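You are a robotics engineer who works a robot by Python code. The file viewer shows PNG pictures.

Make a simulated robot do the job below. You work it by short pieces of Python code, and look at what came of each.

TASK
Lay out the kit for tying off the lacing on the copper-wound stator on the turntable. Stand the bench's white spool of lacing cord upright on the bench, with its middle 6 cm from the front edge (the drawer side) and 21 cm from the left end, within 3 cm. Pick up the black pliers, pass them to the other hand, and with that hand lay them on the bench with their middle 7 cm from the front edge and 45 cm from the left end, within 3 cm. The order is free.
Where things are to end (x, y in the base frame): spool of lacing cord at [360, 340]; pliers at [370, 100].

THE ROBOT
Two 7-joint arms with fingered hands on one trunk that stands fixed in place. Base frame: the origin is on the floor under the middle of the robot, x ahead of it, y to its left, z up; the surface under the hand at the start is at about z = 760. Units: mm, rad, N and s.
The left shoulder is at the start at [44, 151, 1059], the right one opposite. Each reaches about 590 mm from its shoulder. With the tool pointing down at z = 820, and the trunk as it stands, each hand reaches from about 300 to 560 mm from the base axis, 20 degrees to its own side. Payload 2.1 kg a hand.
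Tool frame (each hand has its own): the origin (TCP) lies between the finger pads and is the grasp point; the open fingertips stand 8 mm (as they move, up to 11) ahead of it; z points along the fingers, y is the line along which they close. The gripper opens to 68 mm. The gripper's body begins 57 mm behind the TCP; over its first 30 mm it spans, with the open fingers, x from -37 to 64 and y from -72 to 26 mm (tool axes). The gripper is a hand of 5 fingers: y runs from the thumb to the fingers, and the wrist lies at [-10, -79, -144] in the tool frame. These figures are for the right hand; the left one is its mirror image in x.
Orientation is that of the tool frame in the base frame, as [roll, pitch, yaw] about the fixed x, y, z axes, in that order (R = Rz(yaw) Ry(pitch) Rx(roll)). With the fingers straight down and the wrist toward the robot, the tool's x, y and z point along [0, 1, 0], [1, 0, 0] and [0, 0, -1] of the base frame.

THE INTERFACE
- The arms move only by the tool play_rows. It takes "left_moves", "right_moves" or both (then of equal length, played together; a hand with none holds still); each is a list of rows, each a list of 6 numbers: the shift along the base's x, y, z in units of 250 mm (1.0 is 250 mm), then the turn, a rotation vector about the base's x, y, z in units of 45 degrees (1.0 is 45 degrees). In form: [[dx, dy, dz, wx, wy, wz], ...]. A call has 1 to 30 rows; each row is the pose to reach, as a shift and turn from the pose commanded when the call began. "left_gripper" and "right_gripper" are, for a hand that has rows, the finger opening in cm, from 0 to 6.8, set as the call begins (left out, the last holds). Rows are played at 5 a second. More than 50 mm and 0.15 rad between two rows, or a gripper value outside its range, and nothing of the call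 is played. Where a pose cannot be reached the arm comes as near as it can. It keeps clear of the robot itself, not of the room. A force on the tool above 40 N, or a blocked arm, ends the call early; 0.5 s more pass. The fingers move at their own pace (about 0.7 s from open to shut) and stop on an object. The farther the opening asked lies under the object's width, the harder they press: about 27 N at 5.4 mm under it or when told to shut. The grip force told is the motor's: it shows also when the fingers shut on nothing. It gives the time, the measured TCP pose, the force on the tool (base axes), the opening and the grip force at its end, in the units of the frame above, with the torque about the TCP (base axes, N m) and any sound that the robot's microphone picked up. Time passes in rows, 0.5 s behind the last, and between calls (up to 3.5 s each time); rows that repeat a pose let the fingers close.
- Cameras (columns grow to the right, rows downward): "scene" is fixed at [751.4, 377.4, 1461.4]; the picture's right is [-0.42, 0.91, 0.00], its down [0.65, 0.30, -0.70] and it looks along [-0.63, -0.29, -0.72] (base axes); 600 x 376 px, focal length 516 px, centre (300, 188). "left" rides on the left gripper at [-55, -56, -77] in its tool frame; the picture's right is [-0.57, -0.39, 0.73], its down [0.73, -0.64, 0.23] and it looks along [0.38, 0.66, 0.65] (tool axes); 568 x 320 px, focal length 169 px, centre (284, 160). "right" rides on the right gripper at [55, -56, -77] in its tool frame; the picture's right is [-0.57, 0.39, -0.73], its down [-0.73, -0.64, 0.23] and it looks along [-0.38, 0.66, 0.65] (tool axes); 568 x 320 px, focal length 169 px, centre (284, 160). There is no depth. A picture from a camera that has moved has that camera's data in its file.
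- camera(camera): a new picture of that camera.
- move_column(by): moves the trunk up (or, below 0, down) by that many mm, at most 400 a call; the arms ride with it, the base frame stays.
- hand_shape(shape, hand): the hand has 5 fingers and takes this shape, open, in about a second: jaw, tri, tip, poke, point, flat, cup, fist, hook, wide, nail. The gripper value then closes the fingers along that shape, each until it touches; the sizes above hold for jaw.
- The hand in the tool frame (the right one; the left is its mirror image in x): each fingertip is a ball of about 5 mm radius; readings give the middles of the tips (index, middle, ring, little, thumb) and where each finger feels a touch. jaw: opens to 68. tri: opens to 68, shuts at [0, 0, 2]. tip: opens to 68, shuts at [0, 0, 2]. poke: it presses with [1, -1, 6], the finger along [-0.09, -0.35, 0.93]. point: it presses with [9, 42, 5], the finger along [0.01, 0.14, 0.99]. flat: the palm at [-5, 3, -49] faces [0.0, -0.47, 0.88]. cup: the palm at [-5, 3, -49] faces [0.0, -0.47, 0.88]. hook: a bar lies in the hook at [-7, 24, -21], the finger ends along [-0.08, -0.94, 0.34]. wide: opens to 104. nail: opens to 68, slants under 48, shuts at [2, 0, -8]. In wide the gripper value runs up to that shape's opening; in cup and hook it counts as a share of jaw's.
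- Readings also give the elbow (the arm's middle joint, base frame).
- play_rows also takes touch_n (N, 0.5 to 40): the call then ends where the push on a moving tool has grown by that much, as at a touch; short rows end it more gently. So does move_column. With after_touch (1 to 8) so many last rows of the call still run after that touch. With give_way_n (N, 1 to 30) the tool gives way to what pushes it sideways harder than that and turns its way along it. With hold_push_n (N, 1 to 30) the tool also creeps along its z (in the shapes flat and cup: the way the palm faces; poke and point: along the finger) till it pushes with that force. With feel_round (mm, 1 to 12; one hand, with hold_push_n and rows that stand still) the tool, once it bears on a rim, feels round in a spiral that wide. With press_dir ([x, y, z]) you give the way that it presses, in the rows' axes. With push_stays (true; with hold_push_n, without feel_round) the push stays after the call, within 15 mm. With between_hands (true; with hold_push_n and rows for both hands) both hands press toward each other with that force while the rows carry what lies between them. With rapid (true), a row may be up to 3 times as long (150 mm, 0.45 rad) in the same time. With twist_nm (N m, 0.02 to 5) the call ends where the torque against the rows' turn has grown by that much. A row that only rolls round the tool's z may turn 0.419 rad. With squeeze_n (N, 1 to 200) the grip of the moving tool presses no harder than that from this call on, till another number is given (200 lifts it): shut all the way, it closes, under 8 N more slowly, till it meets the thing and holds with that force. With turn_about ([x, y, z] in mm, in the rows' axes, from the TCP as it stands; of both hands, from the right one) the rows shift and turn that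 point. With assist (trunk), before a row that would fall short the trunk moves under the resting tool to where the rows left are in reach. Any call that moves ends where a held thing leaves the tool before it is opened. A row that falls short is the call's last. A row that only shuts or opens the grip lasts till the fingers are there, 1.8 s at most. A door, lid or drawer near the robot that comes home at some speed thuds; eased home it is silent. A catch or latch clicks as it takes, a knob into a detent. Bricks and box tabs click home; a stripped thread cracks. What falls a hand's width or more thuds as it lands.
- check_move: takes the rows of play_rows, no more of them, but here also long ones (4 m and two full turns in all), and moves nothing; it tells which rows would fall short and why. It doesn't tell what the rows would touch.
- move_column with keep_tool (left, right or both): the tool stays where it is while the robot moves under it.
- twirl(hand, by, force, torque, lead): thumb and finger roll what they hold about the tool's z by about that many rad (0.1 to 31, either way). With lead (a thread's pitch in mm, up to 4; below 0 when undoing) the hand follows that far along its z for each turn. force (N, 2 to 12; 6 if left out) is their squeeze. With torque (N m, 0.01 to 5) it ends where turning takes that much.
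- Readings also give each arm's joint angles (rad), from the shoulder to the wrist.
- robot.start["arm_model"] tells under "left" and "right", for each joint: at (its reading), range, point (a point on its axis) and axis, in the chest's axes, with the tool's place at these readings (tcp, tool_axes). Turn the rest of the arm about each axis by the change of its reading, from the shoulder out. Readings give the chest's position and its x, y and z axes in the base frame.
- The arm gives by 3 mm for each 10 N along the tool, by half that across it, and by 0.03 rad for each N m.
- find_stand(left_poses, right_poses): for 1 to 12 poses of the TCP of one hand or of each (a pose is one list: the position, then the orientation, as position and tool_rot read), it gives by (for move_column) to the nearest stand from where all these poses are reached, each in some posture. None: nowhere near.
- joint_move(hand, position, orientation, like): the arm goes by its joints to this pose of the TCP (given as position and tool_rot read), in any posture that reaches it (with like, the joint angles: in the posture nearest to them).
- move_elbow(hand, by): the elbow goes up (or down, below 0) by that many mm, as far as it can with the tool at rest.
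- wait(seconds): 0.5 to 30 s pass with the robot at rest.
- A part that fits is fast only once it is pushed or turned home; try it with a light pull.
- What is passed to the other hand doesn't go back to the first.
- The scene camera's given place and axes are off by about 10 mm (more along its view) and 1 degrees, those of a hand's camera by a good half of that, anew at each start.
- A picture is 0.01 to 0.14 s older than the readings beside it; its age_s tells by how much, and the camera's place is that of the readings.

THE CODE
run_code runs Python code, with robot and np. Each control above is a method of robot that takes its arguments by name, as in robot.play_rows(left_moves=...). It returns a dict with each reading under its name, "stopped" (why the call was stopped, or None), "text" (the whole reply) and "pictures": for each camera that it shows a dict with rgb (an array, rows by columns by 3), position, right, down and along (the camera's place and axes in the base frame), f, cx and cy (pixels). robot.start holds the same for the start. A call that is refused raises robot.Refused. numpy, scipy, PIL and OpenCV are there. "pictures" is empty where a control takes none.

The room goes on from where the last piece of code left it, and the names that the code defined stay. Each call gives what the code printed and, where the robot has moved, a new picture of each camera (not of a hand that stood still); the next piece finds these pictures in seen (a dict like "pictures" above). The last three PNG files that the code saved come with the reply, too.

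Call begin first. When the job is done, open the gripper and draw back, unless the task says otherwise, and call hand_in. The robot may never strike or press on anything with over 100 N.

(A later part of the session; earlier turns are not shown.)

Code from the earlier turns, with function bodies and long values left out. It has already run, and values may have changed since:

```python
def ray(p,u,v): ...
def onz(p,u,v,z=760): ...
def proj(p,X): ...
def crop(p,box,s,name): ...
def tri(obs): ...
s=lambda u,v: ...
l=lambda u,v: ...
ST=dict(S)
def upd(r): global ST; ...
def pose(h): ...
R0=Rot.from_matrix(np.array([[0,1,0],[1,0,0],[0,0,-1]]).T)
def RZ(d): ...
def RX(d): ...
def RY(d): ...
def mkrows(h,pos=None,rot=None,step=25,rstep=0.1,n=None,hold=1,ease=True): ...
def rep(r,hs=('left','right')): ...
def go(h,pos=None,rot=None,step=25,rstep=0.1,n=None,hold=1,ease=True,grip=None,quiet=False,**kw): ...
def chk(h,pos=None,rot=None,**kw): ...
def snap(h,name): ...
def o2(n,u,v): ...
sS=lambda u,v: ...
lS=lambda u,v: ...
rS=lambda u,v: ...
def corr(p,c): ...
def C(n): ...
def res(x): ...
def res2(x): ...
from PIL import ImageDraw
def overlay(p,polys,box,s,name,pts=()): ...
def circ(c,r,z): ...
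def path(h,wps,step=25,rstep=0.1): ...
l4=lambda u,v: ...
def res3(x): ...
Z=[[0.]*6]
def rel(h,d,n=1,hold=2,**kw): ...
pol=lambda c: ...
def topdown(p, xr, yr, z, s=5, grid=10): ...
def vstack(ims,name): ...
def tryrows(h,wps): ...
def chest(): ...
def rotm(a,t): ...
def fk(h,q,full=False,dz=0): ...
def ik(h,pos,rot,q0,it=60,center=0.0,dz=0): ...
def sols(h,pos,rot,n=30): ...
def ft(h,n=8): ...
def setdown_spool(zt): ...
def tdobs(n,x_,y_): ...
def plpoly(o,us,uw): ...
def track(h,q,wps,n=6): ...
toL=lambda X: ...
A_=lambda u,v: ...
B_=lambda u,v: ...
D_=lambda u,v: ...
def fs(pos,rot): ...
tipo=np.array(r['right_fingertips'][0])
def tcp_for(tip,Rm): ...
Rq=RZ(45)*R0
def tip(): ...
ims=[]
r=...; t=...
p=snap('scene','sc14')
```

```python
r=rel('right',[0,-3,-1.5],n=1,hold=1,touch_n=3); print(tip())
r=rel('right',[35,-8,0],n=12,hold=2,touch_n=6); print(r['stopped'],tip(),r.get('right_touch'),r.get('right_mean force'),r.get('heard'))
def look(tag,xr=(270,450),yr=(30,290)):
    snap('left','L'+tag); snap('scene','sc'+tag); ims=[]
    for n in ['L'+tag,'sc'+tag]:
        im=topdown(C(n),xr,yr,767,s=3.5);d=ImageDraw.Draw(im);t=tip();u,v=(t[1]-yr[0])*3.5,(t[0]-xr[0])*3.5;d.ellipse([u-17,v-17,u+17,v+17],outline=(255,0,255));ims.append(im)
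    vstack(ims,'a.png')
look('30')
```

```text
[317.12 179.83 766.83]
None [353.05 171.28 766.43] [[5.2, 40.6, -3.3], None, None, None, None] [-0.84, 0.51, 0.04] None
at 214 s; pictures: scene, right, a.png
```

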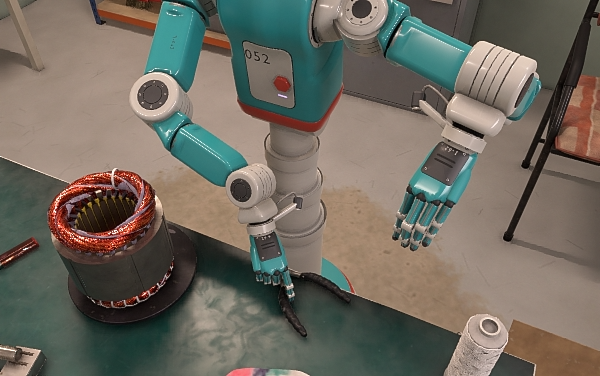

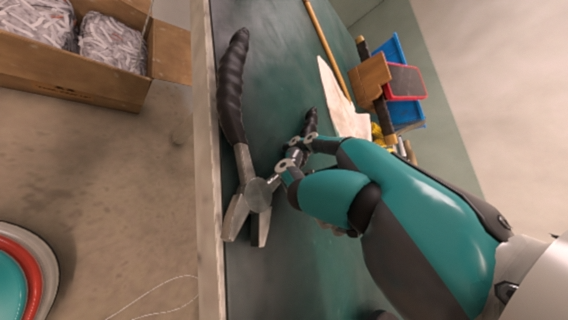

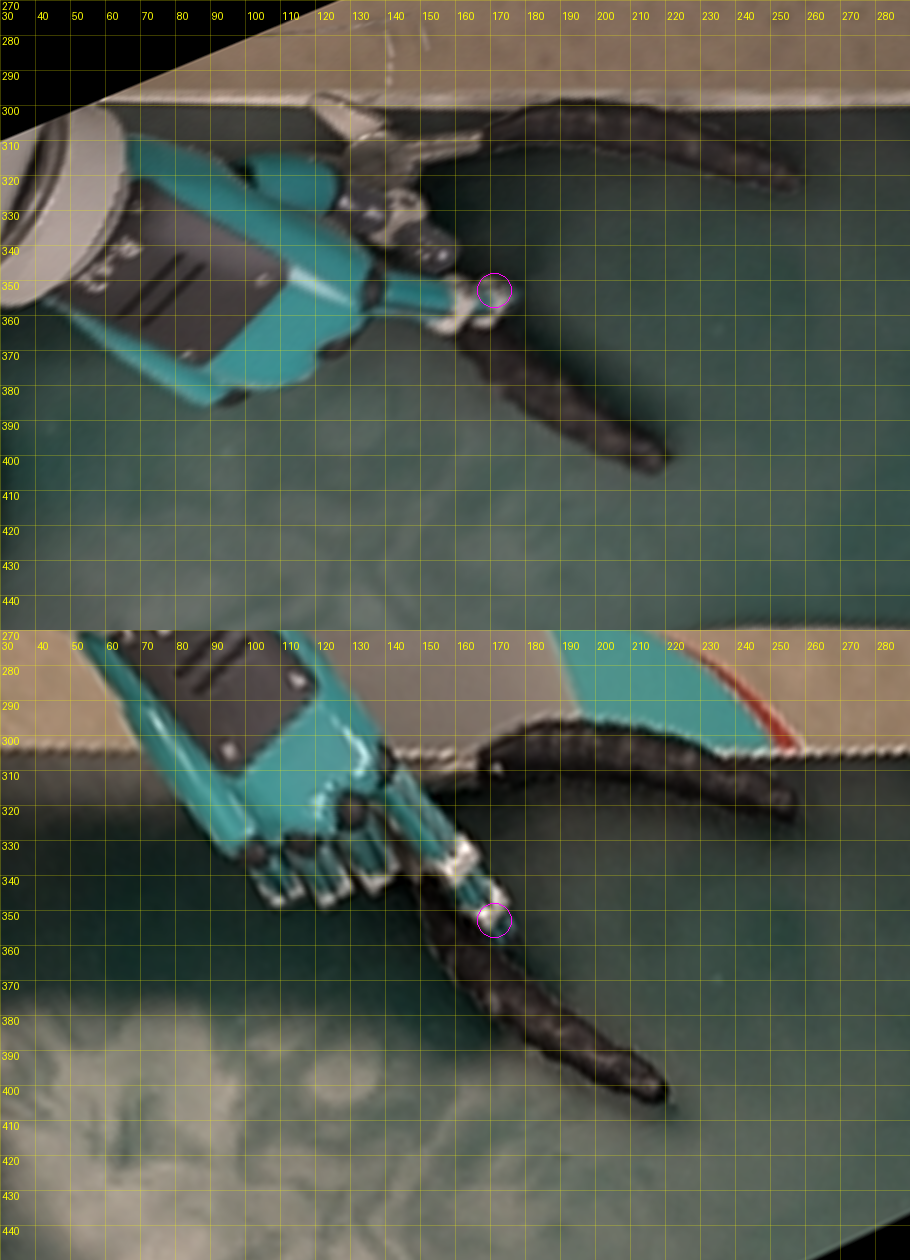

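```python
t=tip(); r=rel('right',np.array([333,165,766.7])-t,n=5,hold=0,touch_n=5); print(r['stopped'],tip(),r.get('right_touch'))
t=tip(); r=rel('right',np.array([358,122,766.7])-t,n=14,hold=2,touch_n=6); print(r['stopped'],tip(),r.get('right_touch'),r.get('right_mean force'),r.get('heard'))
look('31')
```

```text
None [333.02 164.63 763.93] None
None [357.62 122.73 769.03] [[6.8, 41.4, -0.4], None, None, None, None] [-0.46, 0.79, -0.03] None
at 221 s; pictures: scene, right, a.png
```

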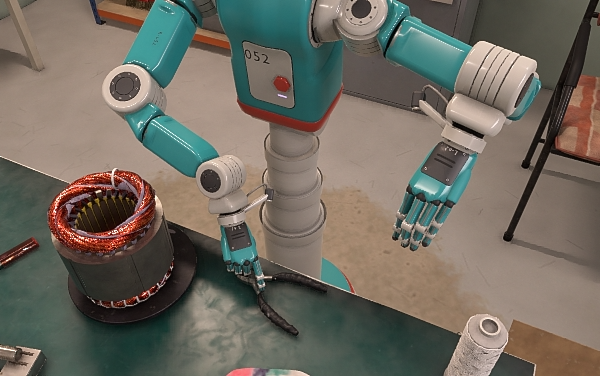

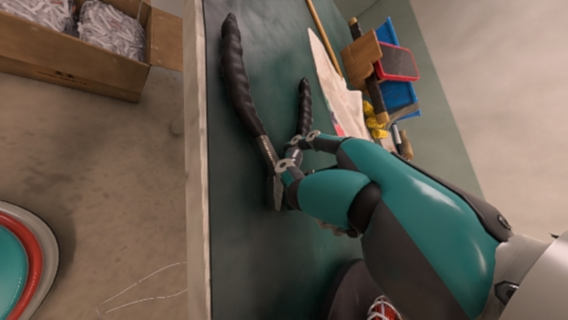

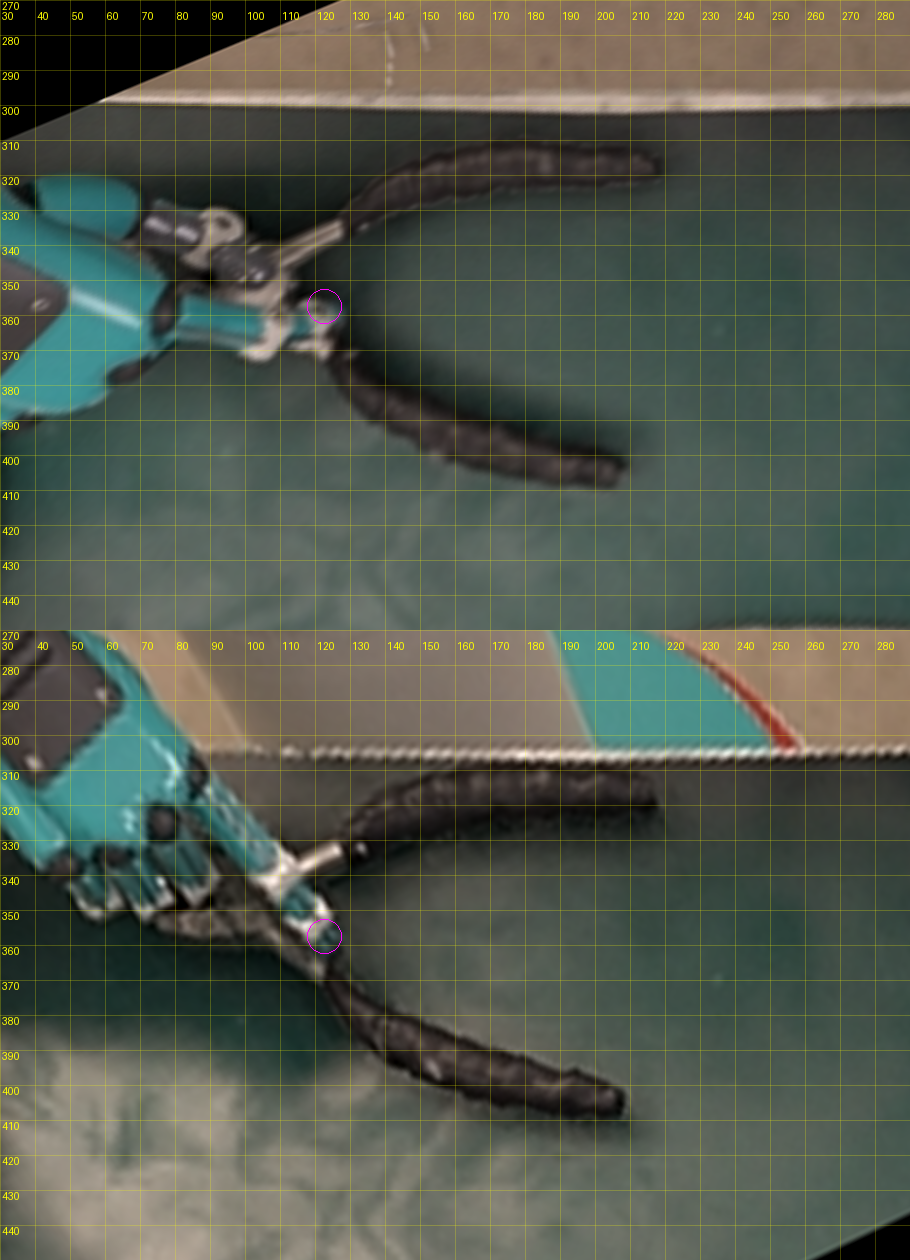

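```python
r=rel('right',[-3,4,0],n=1,hold=0); r=rel('right',[0,0,25],n=3,hold=0)
t=tip(); r=rel('right',np.array([311,130,792])-t,n=4,hold=1)
t=tip(); r=rel('right',np.array([311,130,767])-t,n=7,hold=1,touch_n=2.5); print(r['stopped'],tip(),r.get('right_touch'))
if r['stopped'] is None:
    t=tip(); r=rel('right',np.array([356,126,766.7])-t,n=13,hold=2,touch_n=6); print(r['stopped'],tip(),r.get('right_touch'),r.get('right_mean force'),r.get('heard'))
look('32')
```

```text
None [312.4  128.65 767.22] None
None [356.3  126.15 766.72] [[7.4, 46.1, -1.6], None, None, None, None] [-0.81, -0.03, -0.5] None
at 232 s; pictures: scene, right, a.png
```

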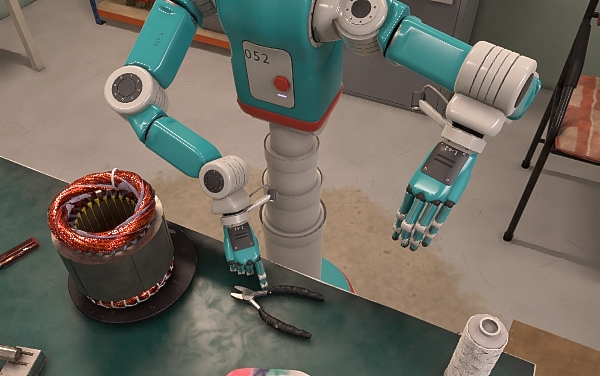

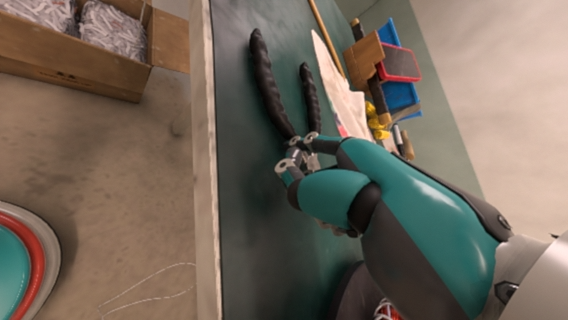

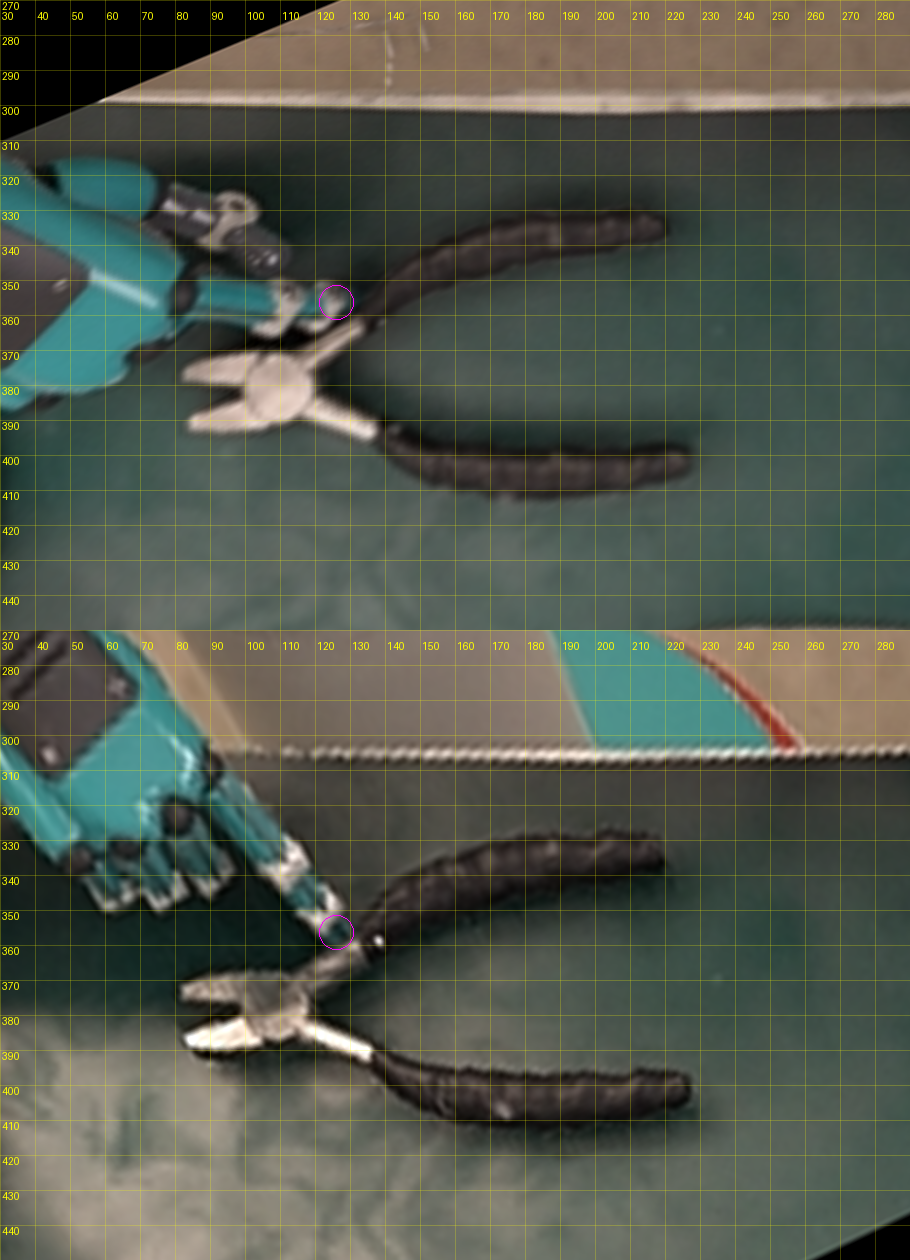

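```python
r=rel('right',[-4,-1,0],n=1,hold=0); r=rel('right',[0,0,26],n=3,hold=0)
Rq=RZ(22)*R0
tryrows('right',[(tcp_for([377,143,792],Rq),Rq),(tcp_for([377,143,767],Rq),Rq),(tcp_for([390,88,767],Rq),Rq)])
r=go('right',tcp_for([377,143,792],Rq),Rq,step=10,rstep=0.08,hold=1,quiet=True); print(r['stopped'],tip())
t=tip(); r=rel('right',np.array([377,143,767])-t,n=7,hold=1,touch_n=2.5); print(r['stopped'],tip(),r.get('right_touch'))
if r['stopped'] is None:
    t=tip(); r=rel('right',np.array([387,90,767])-t,n=15,hold=2,touch_n=6); print(r['stopped'],tip(),r.get('right_touch'),r.get('right_mean force'),r.get('heard'))
look('33',yr=(0,260))
```

```text
right every row is in reach
right fingertips at the last pose, as now bent (base frame): [[388.0, 87.0, 767.0], [352.0, 55.0, 804.0], [353.0, 46.0, 808.0], [356.0, 37.0, 811.0], [368.0, 82.0, 785.0]]
None [373.92 141.29 790.91]
None [377.65 144.19 766.74] None
None [388.52  88.94 769.74] [[7.9, 41.9, -0.4], None, None, None, None] [-0.07, 0.78, -0.22] None
at 244 s; pictures: scene, right, a.png
```

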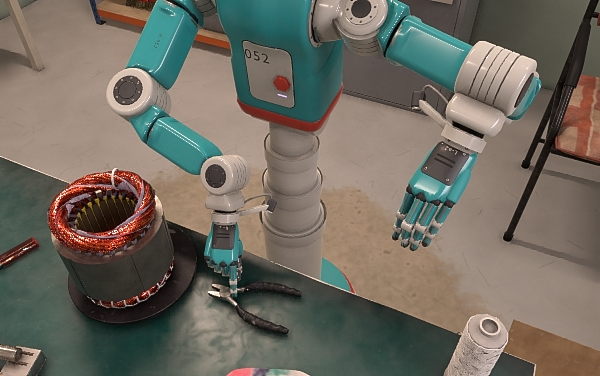

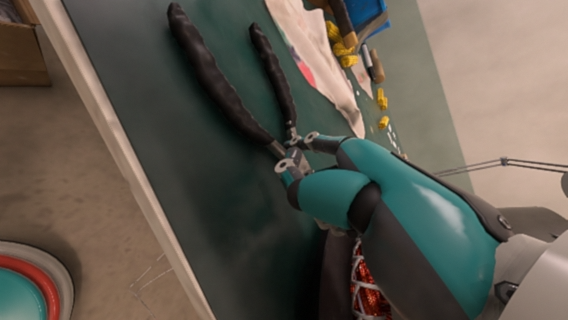

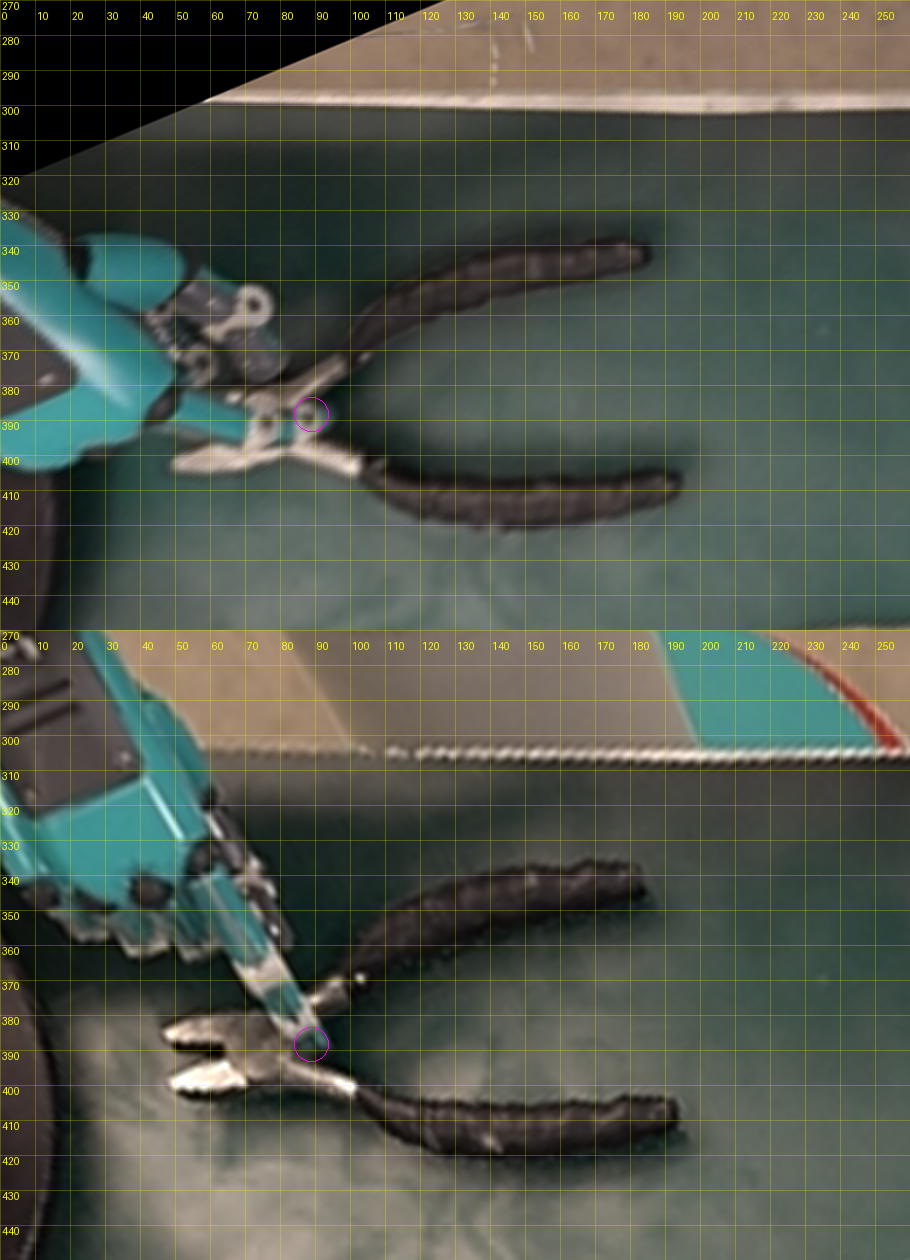

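```python
r=rel('right',[-1,7,0],n=2,hold=0); r=rel('right',[0,0,70],n=6,hold=0)
r=upd(robot.hand_shape(shape='wide',hand='right')); print(r['right_fingertips'],r['right_width'])
Rg=RZ(7.5)*R0; G=np.array([382,133,0.])
tryrows('right',[(G+[0,0,840],Rg),(G+[0,0,800],Rg),(G+[0,0,766],Rg)])
print(fs(G+[0,0,766],Rg))
for dz in (0,-50,-100,-150):
    q,e,mg=ik('right',G+[0,0,767],Rg,ST['right_joint angles'],center=0.3,dz=dz); print(dz,q,round(e,4),round(mg,2),fk('right',q,True,dz)[2][3].round())
snap('left','L34');snap('scene','sc34');snap('right','R34')
vstack([topdown(C(n),(320,440),(20,220),767,s=4) for n in ['L34','sc34','R34']],'a.png')
```

```text
[[3.8, 56.4, -10.7], [-8.3, 53.5, -7.8], [-17.6, 52.3, -7.8], [-30.8, 44.4, -18.9], [1.3, -54.2, -7.7]] 84.5
right every row is in reach
right fingertips at the last pose, as now bent (base frame): [[438.0, 145.0, 776.0], [439.0, 134.0, 775.0], [439.0, 123.0, 776.0], [438.0, 108.0, 790.0], [327.0, 127.0, 777.0]]
by: -200.0
0 [ 1.27 -0.37 -1.95  0.76 -2.39  0.95 -1.68] 0.0 0.03 [219. -51. 996.]
-50 [ 1.45 -0.28 -1.9   1.03 -2.31  1.1  -1.64] 0.0 0.12 [239. -67. 978.]
-100 [ 1.62 -0.24 -1.85  1.17 -2.18  1.18 -1.64] 0.0 0.16 [248. -75. 963.]
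-150 [ 1.77 -0.22 -1.8   1.23 -2.04  1.24 -1.68] 0.0 0.18 [250. -79. 947.]
at 250 s; pictures: scene, right, a.png
```

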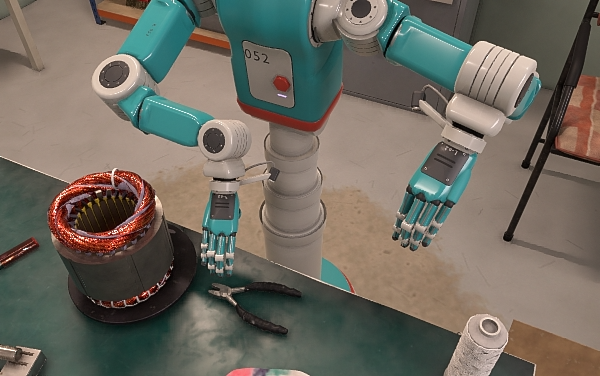

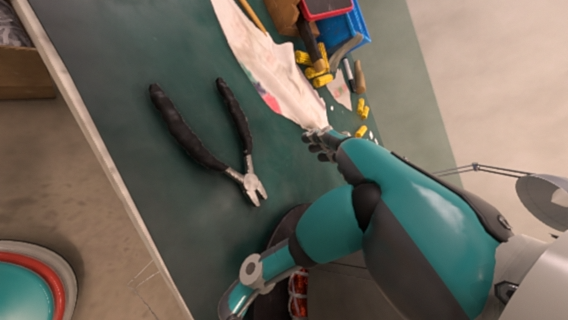

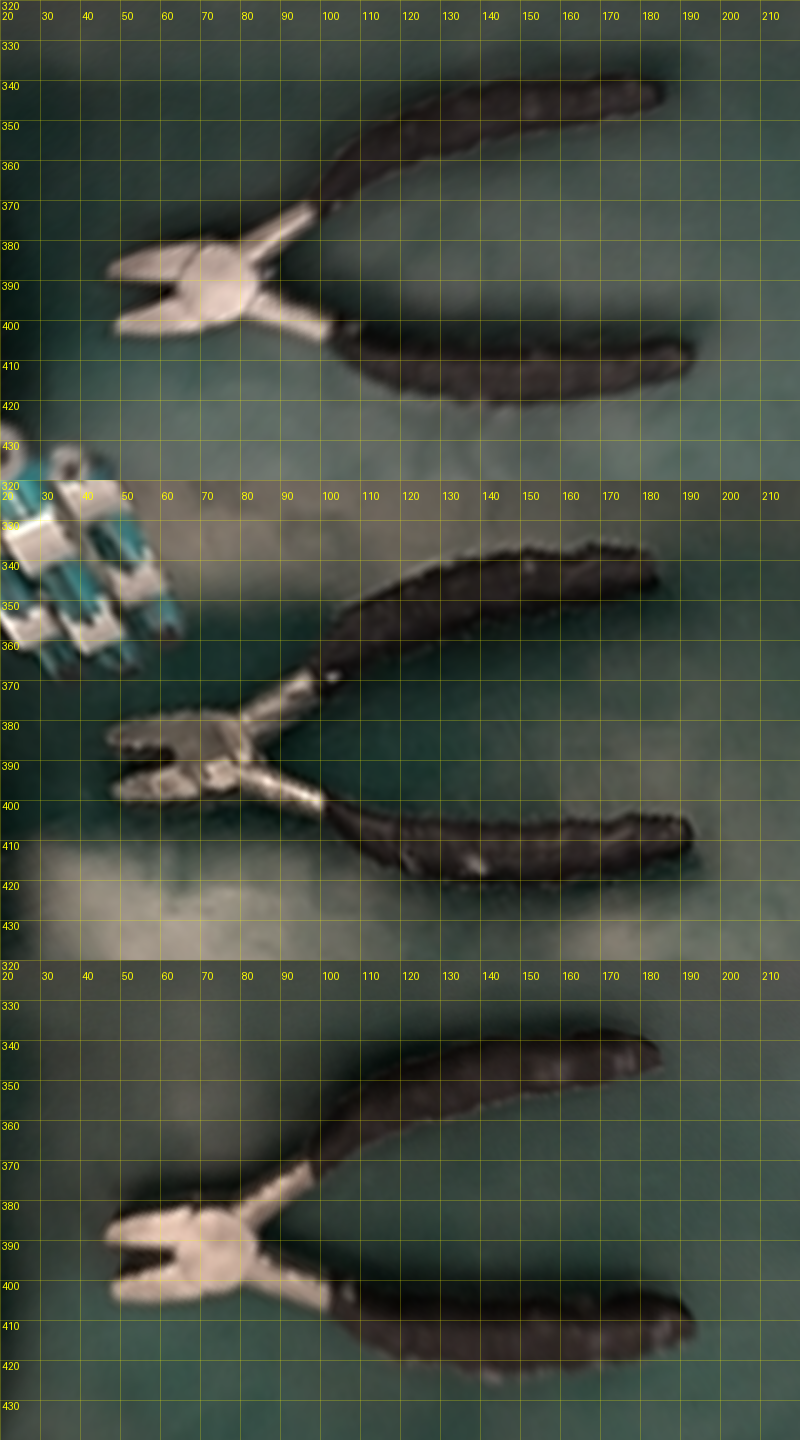

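```python
r=upd(robot.move_column(by=-50,keep_tool='both')); rep(r)
piv=np.array([390.5,74,0]); ub=np.array([np.cos(np.radians(97.5)),np.sin(np.radians(97.5)),0])
G=piv+63*ub; print(G)
r=go('right',G+[0,0,830],Rg,step=15,hold=0,grip=9.2,quiet=True)
r=go('right',G+[0,0,790],Rg,step=10,hold=2,touch_n=3); print(r['right_fingertips'])
snap('right','R35');snap('left','L35')
pR_,rR_=pose('right');tp=[pR_+rR_.apply(t) for t in ST['right_fingertips']];print(np.array(tp))
overlay(C('R35'),[],(80,30,380,320),4,'a.png',pts=tp+[t*[1,1,0]+[0,0,767] for t in tp])
```

```text
stopped: None clock 253.8
left {'position': [349.0, 332.2, 1027.9], 'tool_rot': [3.138, 0.006, 1.302], 'wrist_force': [1.1, -0.9, -0.6], 'wrist_torque': [0.02, 0.0, 0.0], 'width': 61.5, 'grasp_force': 0.2, 'joint angles': [1.319, 1.211, -0.319, 1.538, 1.415, -1.805, -0.093], 'elbow': [136.5, 349.9, 1022.0]}
right {'position': [350.6, 71.0, 837.9], 'tool_rot': [3.139, 0.009, 1.956], 'wrist_force': [0.0, 0.8, 0.8], 'wrist_torque': [0.0, 0.02, 0.02], 'width': 103.2, 'grasp_force': 0.1, 'joint angles': [1.354, 0.195, -1.436, 1.827, -2.485, 1.475, -1.955], 'elbow': [253.8, -169.1, 963.2]}
{'chest position': [33.0, 1.6, 1032.4]}
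[382.28 136.46   0.  ]
stopped: None clock 258.3
right {'position': [381.0, 134.4, 790.7], 'tool_rot': [-3.141, -0.002, 1.7], 'wrist_force': [-0.1, -0.4, -0.6], 'mean force': [-0.17, 0.03, -0.24], 'wrist_torque': [-0.01, -0.02, 0.02], 'width': 94.4, 'grasp_force': 0.1, 'joint angles': [1.375, -0.204, -1.607, 1.196, -2.515, 1.33, -1.742], 'elbow': [245.9, -83.0, 962.6]}
{"right joints allow a turn about the tool's z of": [0.349, -0.873], 'chest position': [32.8, 2.3, 1029.4]}
[[4.1, 49.5, -4.4], [-7.4, 50.7, -5.0], [-18.3, 51.3, -6.4], [-28.9, 46.8, -20.5], [1.5, -50.8, -5.9]]
[[429.56 144.84 795.08]
 [432.24 133.58 795.66]
 [434.24 122.85 797.03]
 [431.15 111.73 811.11]
 [330.44 129.33 796.63]]
at 259 s; pictures: scene, right, a.png
```

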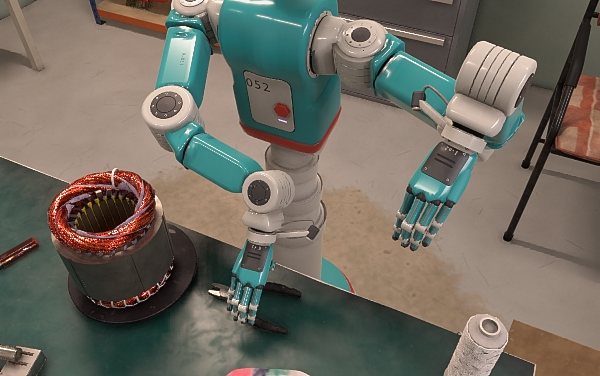

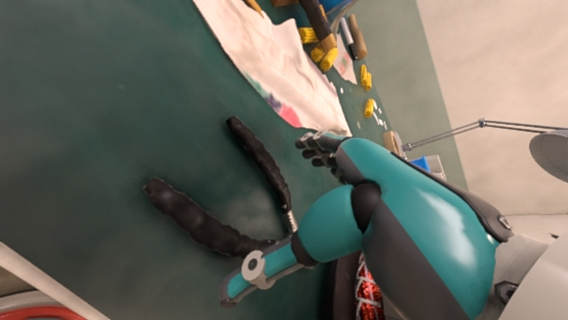

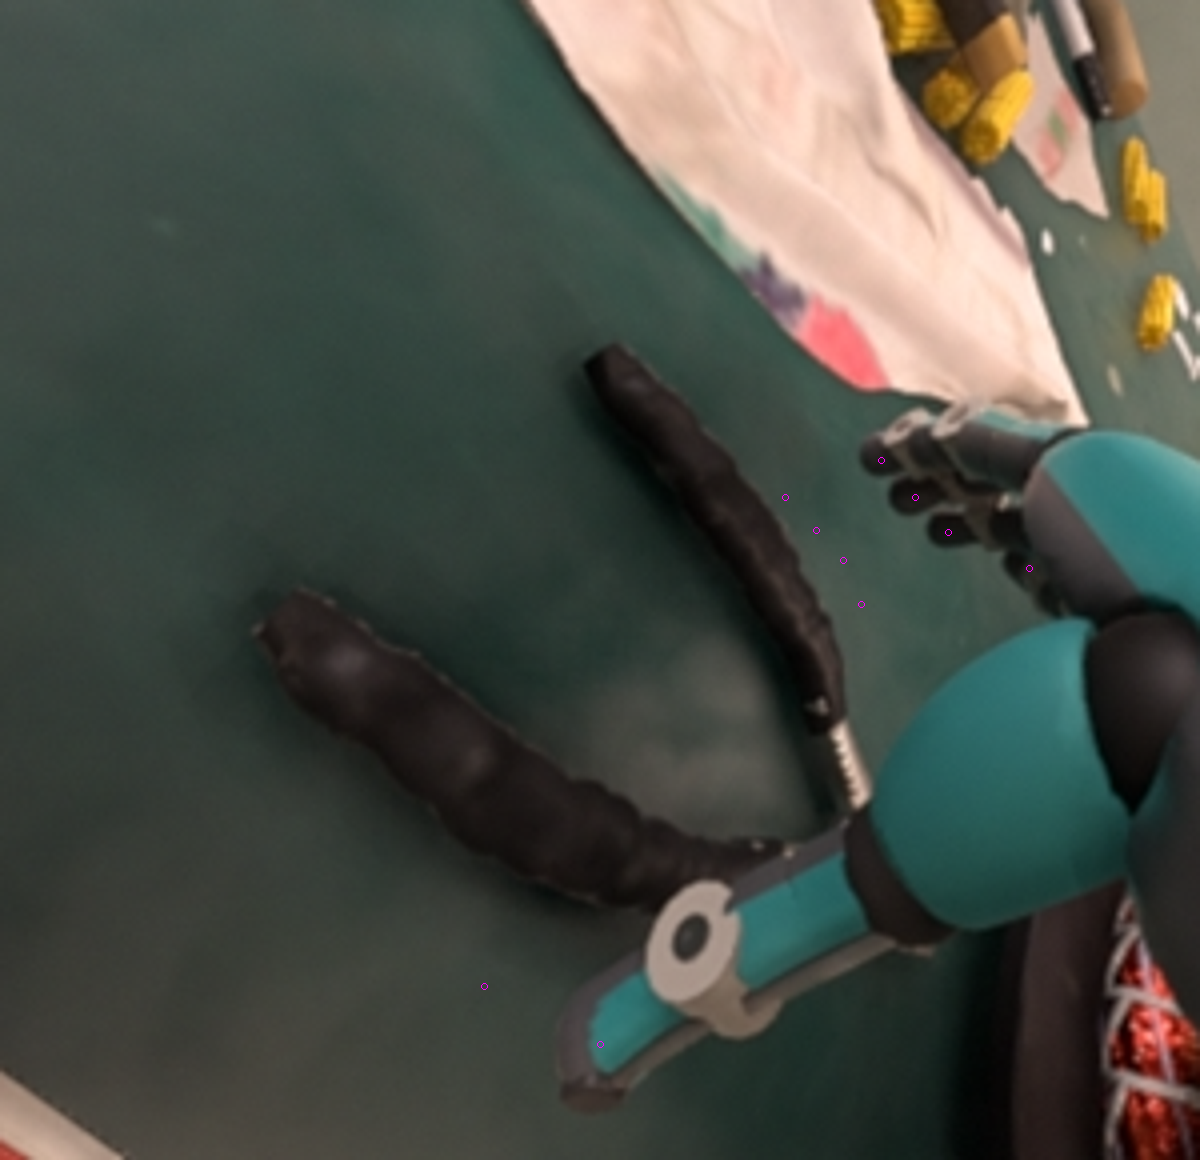

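```python
r=go('right',G+[0,0,768.3],None,step=5,hold=2,touch_n=3)
if abs(pose('right')[0][2]-768.3)>1: r=rel('right',[0,0,768.3-pose('right')[0][2]],hold=2,touch_n=3); print(pose('right')[0])
r=upd(robot.play_rows(right_moves=Z*8,right_gripper=0,squeeze_n=5)); rep(r,('right',)); print(r['right_fingertips'])
p=snap('right','R36'); crop(p,(120,60,380,320),4,'a.png')
```

```text
stopped: None clock 262.6
right {'position': [382.5, 137.6, 768.2], 'tool_rot': [-3.141, -0.002, 1.702], 'wrist_force': [0.3, -0.1, 0.1], 'mean force': [-0.27, -0.06, 0.1], 'wrist_torque': [0.01, -0.02, 0.02], 'width': 94.4, 'grasp_force': 0.2, 'joint angles': [1.325, -0.239, -1.649, 1.098, -2.548, 1.253, -1.738], 'elbow': [239.7, -76.1, 953.0]}
{"right joints allow a turn about the tool's z of": [0.175, -0.873], 'chest position': [32.8, 2.4, 1029.4]}
stopped: None clock 265.2
right {'position': [383.1, 137.3, 767.6], 'tool_rot': [-3.141, -0.002, 1.702], 'wrist_force': [0.8, 0.6, 1.5], 'mean force': [0.33, 0.16, 1.01], 'wrist_torque': [-0.04, 0.03, -0.01], 'width': 58.2, 'grasp_force': 5.1, 'touch': [[4.0, 28.3, 1.8], [-6.3, 31.4, 6.1], [-18.3, 25.8, 0.0], None, [0.2, -29.2, 0.4]], 'joint angles': [1.326, -0.237, -1.648, 1.1, -2.546, 1.255, -1.74], 'elbow': [239.5, -74.1, 951.6]}
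{"right joints allow a turn about the tool's z of": [0.175, -0.873], 'chest position': [32.8, 2.3, 1029.4]}
[[4.3, 31.1, 2.1], [-7.2, 30.8, 3.1], [-18.4, 28.7, -0.4], [-27.8, 26.3, -7.2], [0.2, -32.7, 3.0]]
at 265 s; pictures: scene, right, a.png
```

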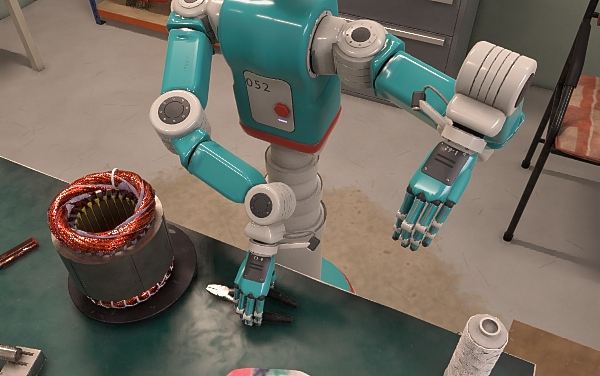

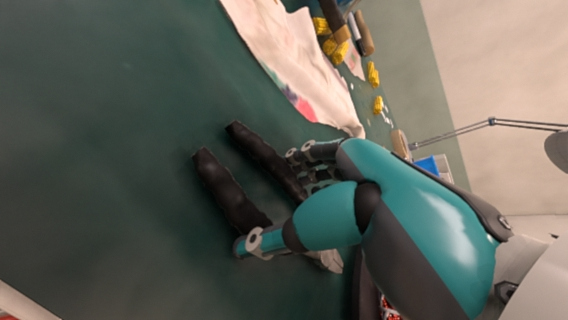

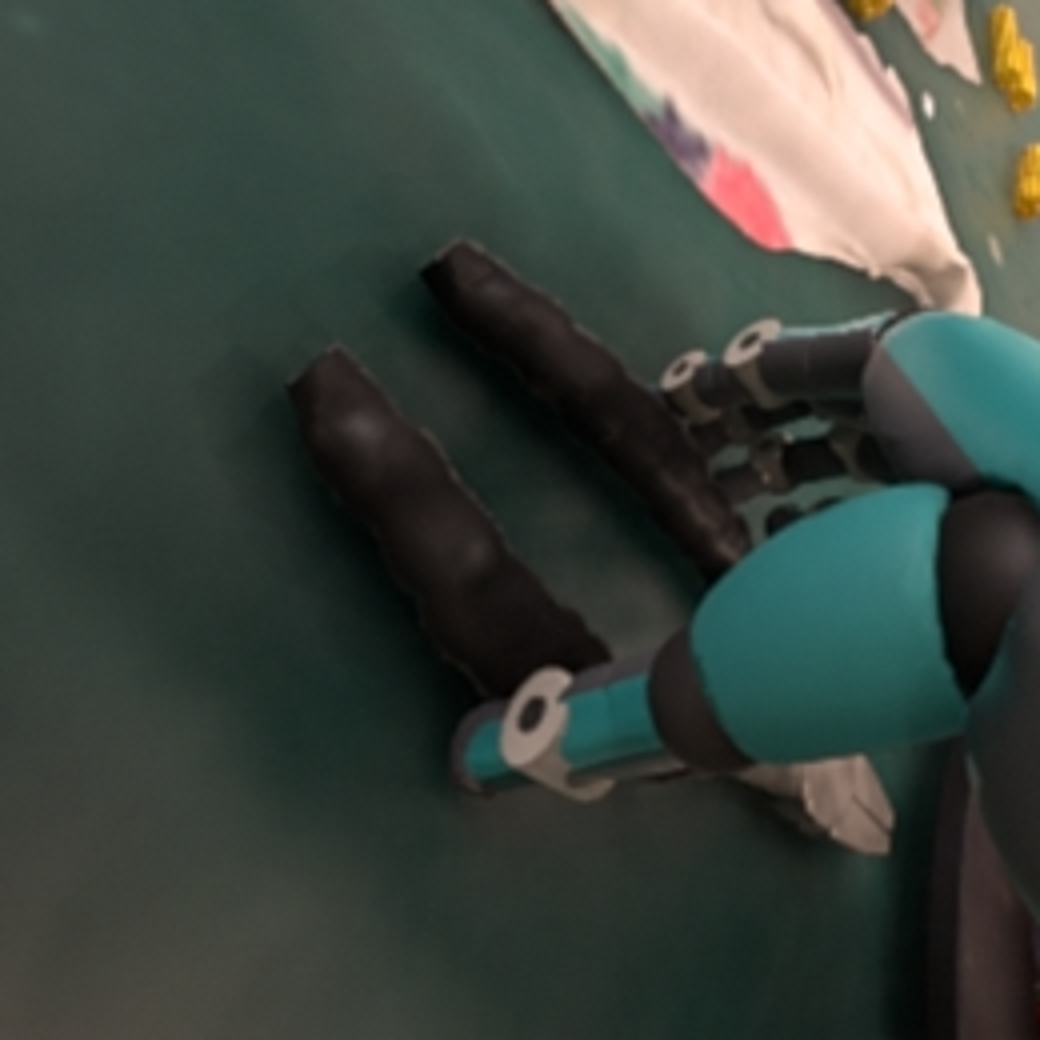

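```python
r=upd(robot.play_rows(right_moves=Z*4,right_gripper=0,squeeze_n=18))
r=rel('right',[0,0,18],n=5,hold=4); rep(r,('right',))
p=snap('right','R37'); crop(p,(120,60,380,320),4,'a.png')
```

```text
stopped: None clock 270.4
right {'position': [382.4, 136.3, 785.3], 'tool_rot': [-3.141, -0.002, 1.7], 'wrist_force': [0.3, 0.2, -1.7], 'mean force': [0.27, -0.21, -1.63], 'wrist_torque': [0.01, -0.03, -0.01], 'width': 55.1, 'grasp_force': 18.2, 'touch': [[3.5, 28.3, -0.4], [-6.7, 27.6, 2.6], [-18.1, 25.6, 0.2], None, [0.3, -31.1, 2.8]], 'joint angles': [1.37, -0.222, -1.621, 1.155, -2.515, 1.304, -1.744], 'elbow': [243.1, -78.5, 960.2]}
{"right joints allow a turn about the tool's z of": [0.349, -0.873], 'chest position': [33.1, 2.4, 1029.4]}
at 271 s; pictures: scene, right, a.png
```

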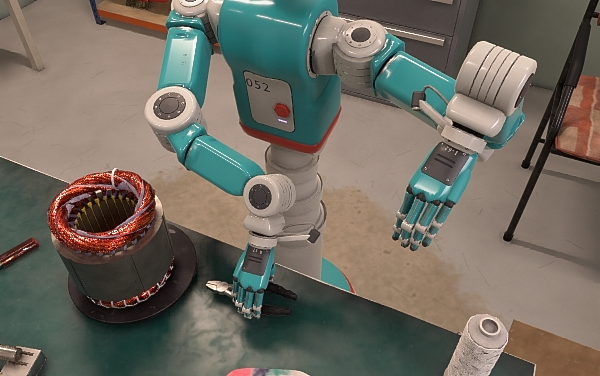

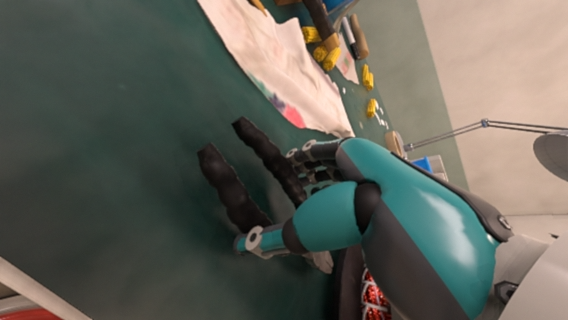

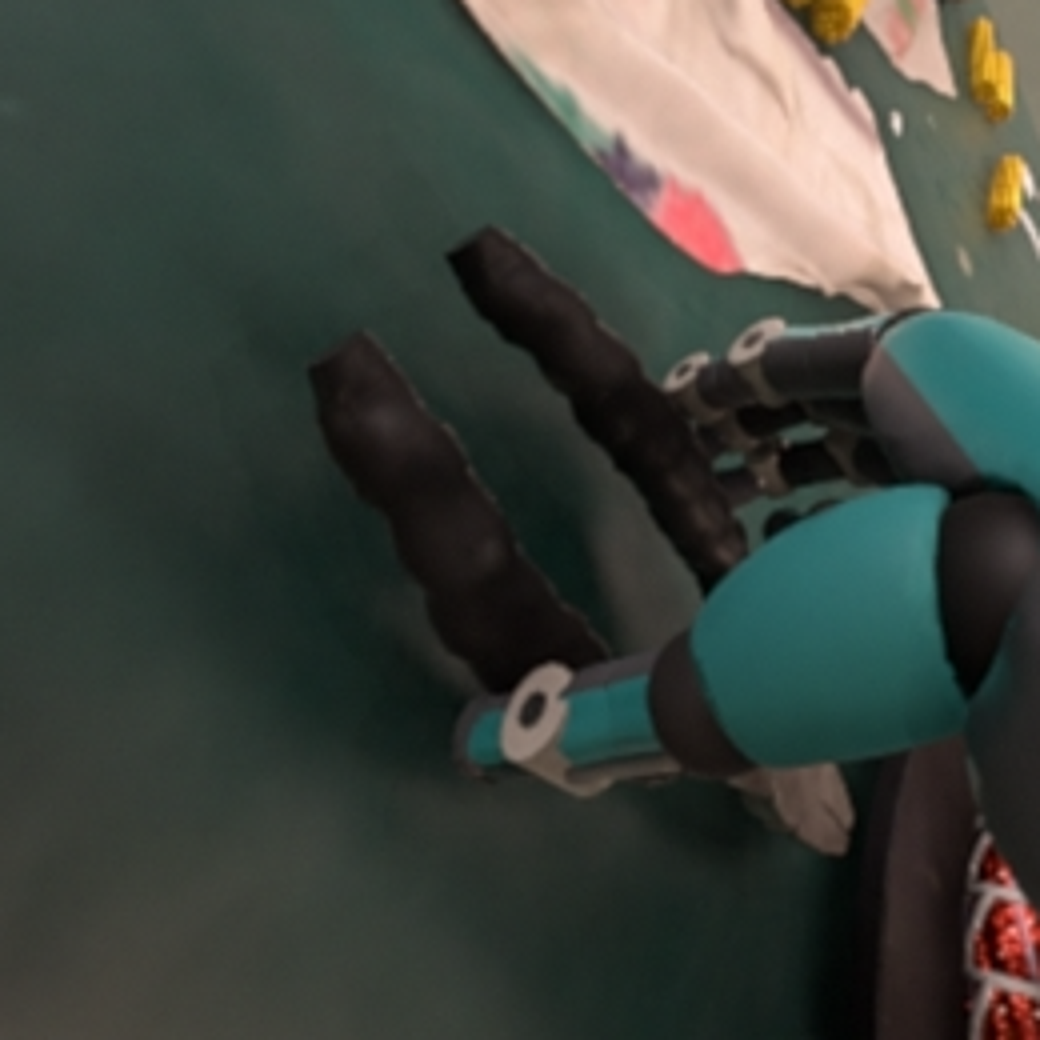

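```python
Rd=RZ(3)*R0
rows=path('right',[([378,130,808],Rg),([369,116,805],Rd),([369,116,783],Rd)],step=6)
r=upd(robot.play_rows(right_moves=rows+[rows[-1]]*2)); rep(r,('right',))
p=snap('right','R38'); crop(p,(120,60,380,320),4,'a.png')
if r['stopped'] is None:
    z=pose('right')[0][2]
    r=rel('right',[0,0,766-z],n=12,hold=0,touch_n=3.5); rep(r,('right',))
    r=upd(robot.wait(seconds=0.5)); print(r['right_position'],r['right_mean force'],r.get('right_touch'))
p=snap('right','R39'); crop(p,(120,60,380,320),4,'b.png')
```

```text
stopped: None clock 275.6
right {'position': [369.4, 117.8, 784.5], 'tool_rot': [-3.14, -0.001, 1.625], 'wrist_force': [0.4, 0.0, -1.6], 'mean force': [0.17, 0.04, -1.71], 'wrist_torque': [0.05, 0.01, 0.0], 'width': 55.0, 'grasp_force': 17.7, 'touch': [[4.3, 28.4, 0.3], [-6.9, 26.7, 1.6], [-18.2, 25.9, 1.6], None, [-0.5, -30.6, 2.4]], 'joint angles': [1.367, -0.129, -1.642, 1.349, -2.536, 1.419, -1.604], 'elbow': [250.2, -99.6, 956.7]}
{"right joints allow a turn about the tool's z of": [0.524, -1.047], 'chest position': [33.1, 2.3, 1029.4]}
stopped: stopped in row 12 (right hand): the force on the tool changed by as much as was asked; the commanded pose now lies on the row's line, as far along as the tool got clock 279.1
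right {'position': [369.1, 115.4, 769.1], 'tool_rot': [-3.14, -0.001, 1.623], 'wrist_force': [-0.3, -0.4, -2.0], 'wrist_torque': [0.0, -0.03, 0.0], 'width': 54.8, 'grasp_force': 17.6, 'touch': [[4.3, 28.0, 0.1], [-7.7, 26.0, 2.5], [-17.2, 25.7, 0.4], None, [-0.7, -30.5, 2.0]], 'joint angles': [1.335, -0.138, -1.674, 1.311, -2.562, 1.377, -1.592], 'elbow': [246.2, -95.0, 950.8]}
{"right joints allow a turn about the tool's z of": [0.524, -1.047], 'chest position': [33.0, 2.3, 1029.4], 'stopped in row 12 (right hand)': "the force on the tool changed by as much as was asked; the commanded pose now lies on the row's line, as far along as the tool got"}
[369.3, 118.1, 768.3] [0.31, -0.13, -1.43] [[3.8, 27.9, -0.3], [-6.9, 25.6, 1.9], [-18.0, 26.7, 0.6], None, [-0.3, -29.7, 1.0]]
at 280 s; pictures: scene, right, a.png, b.png
```

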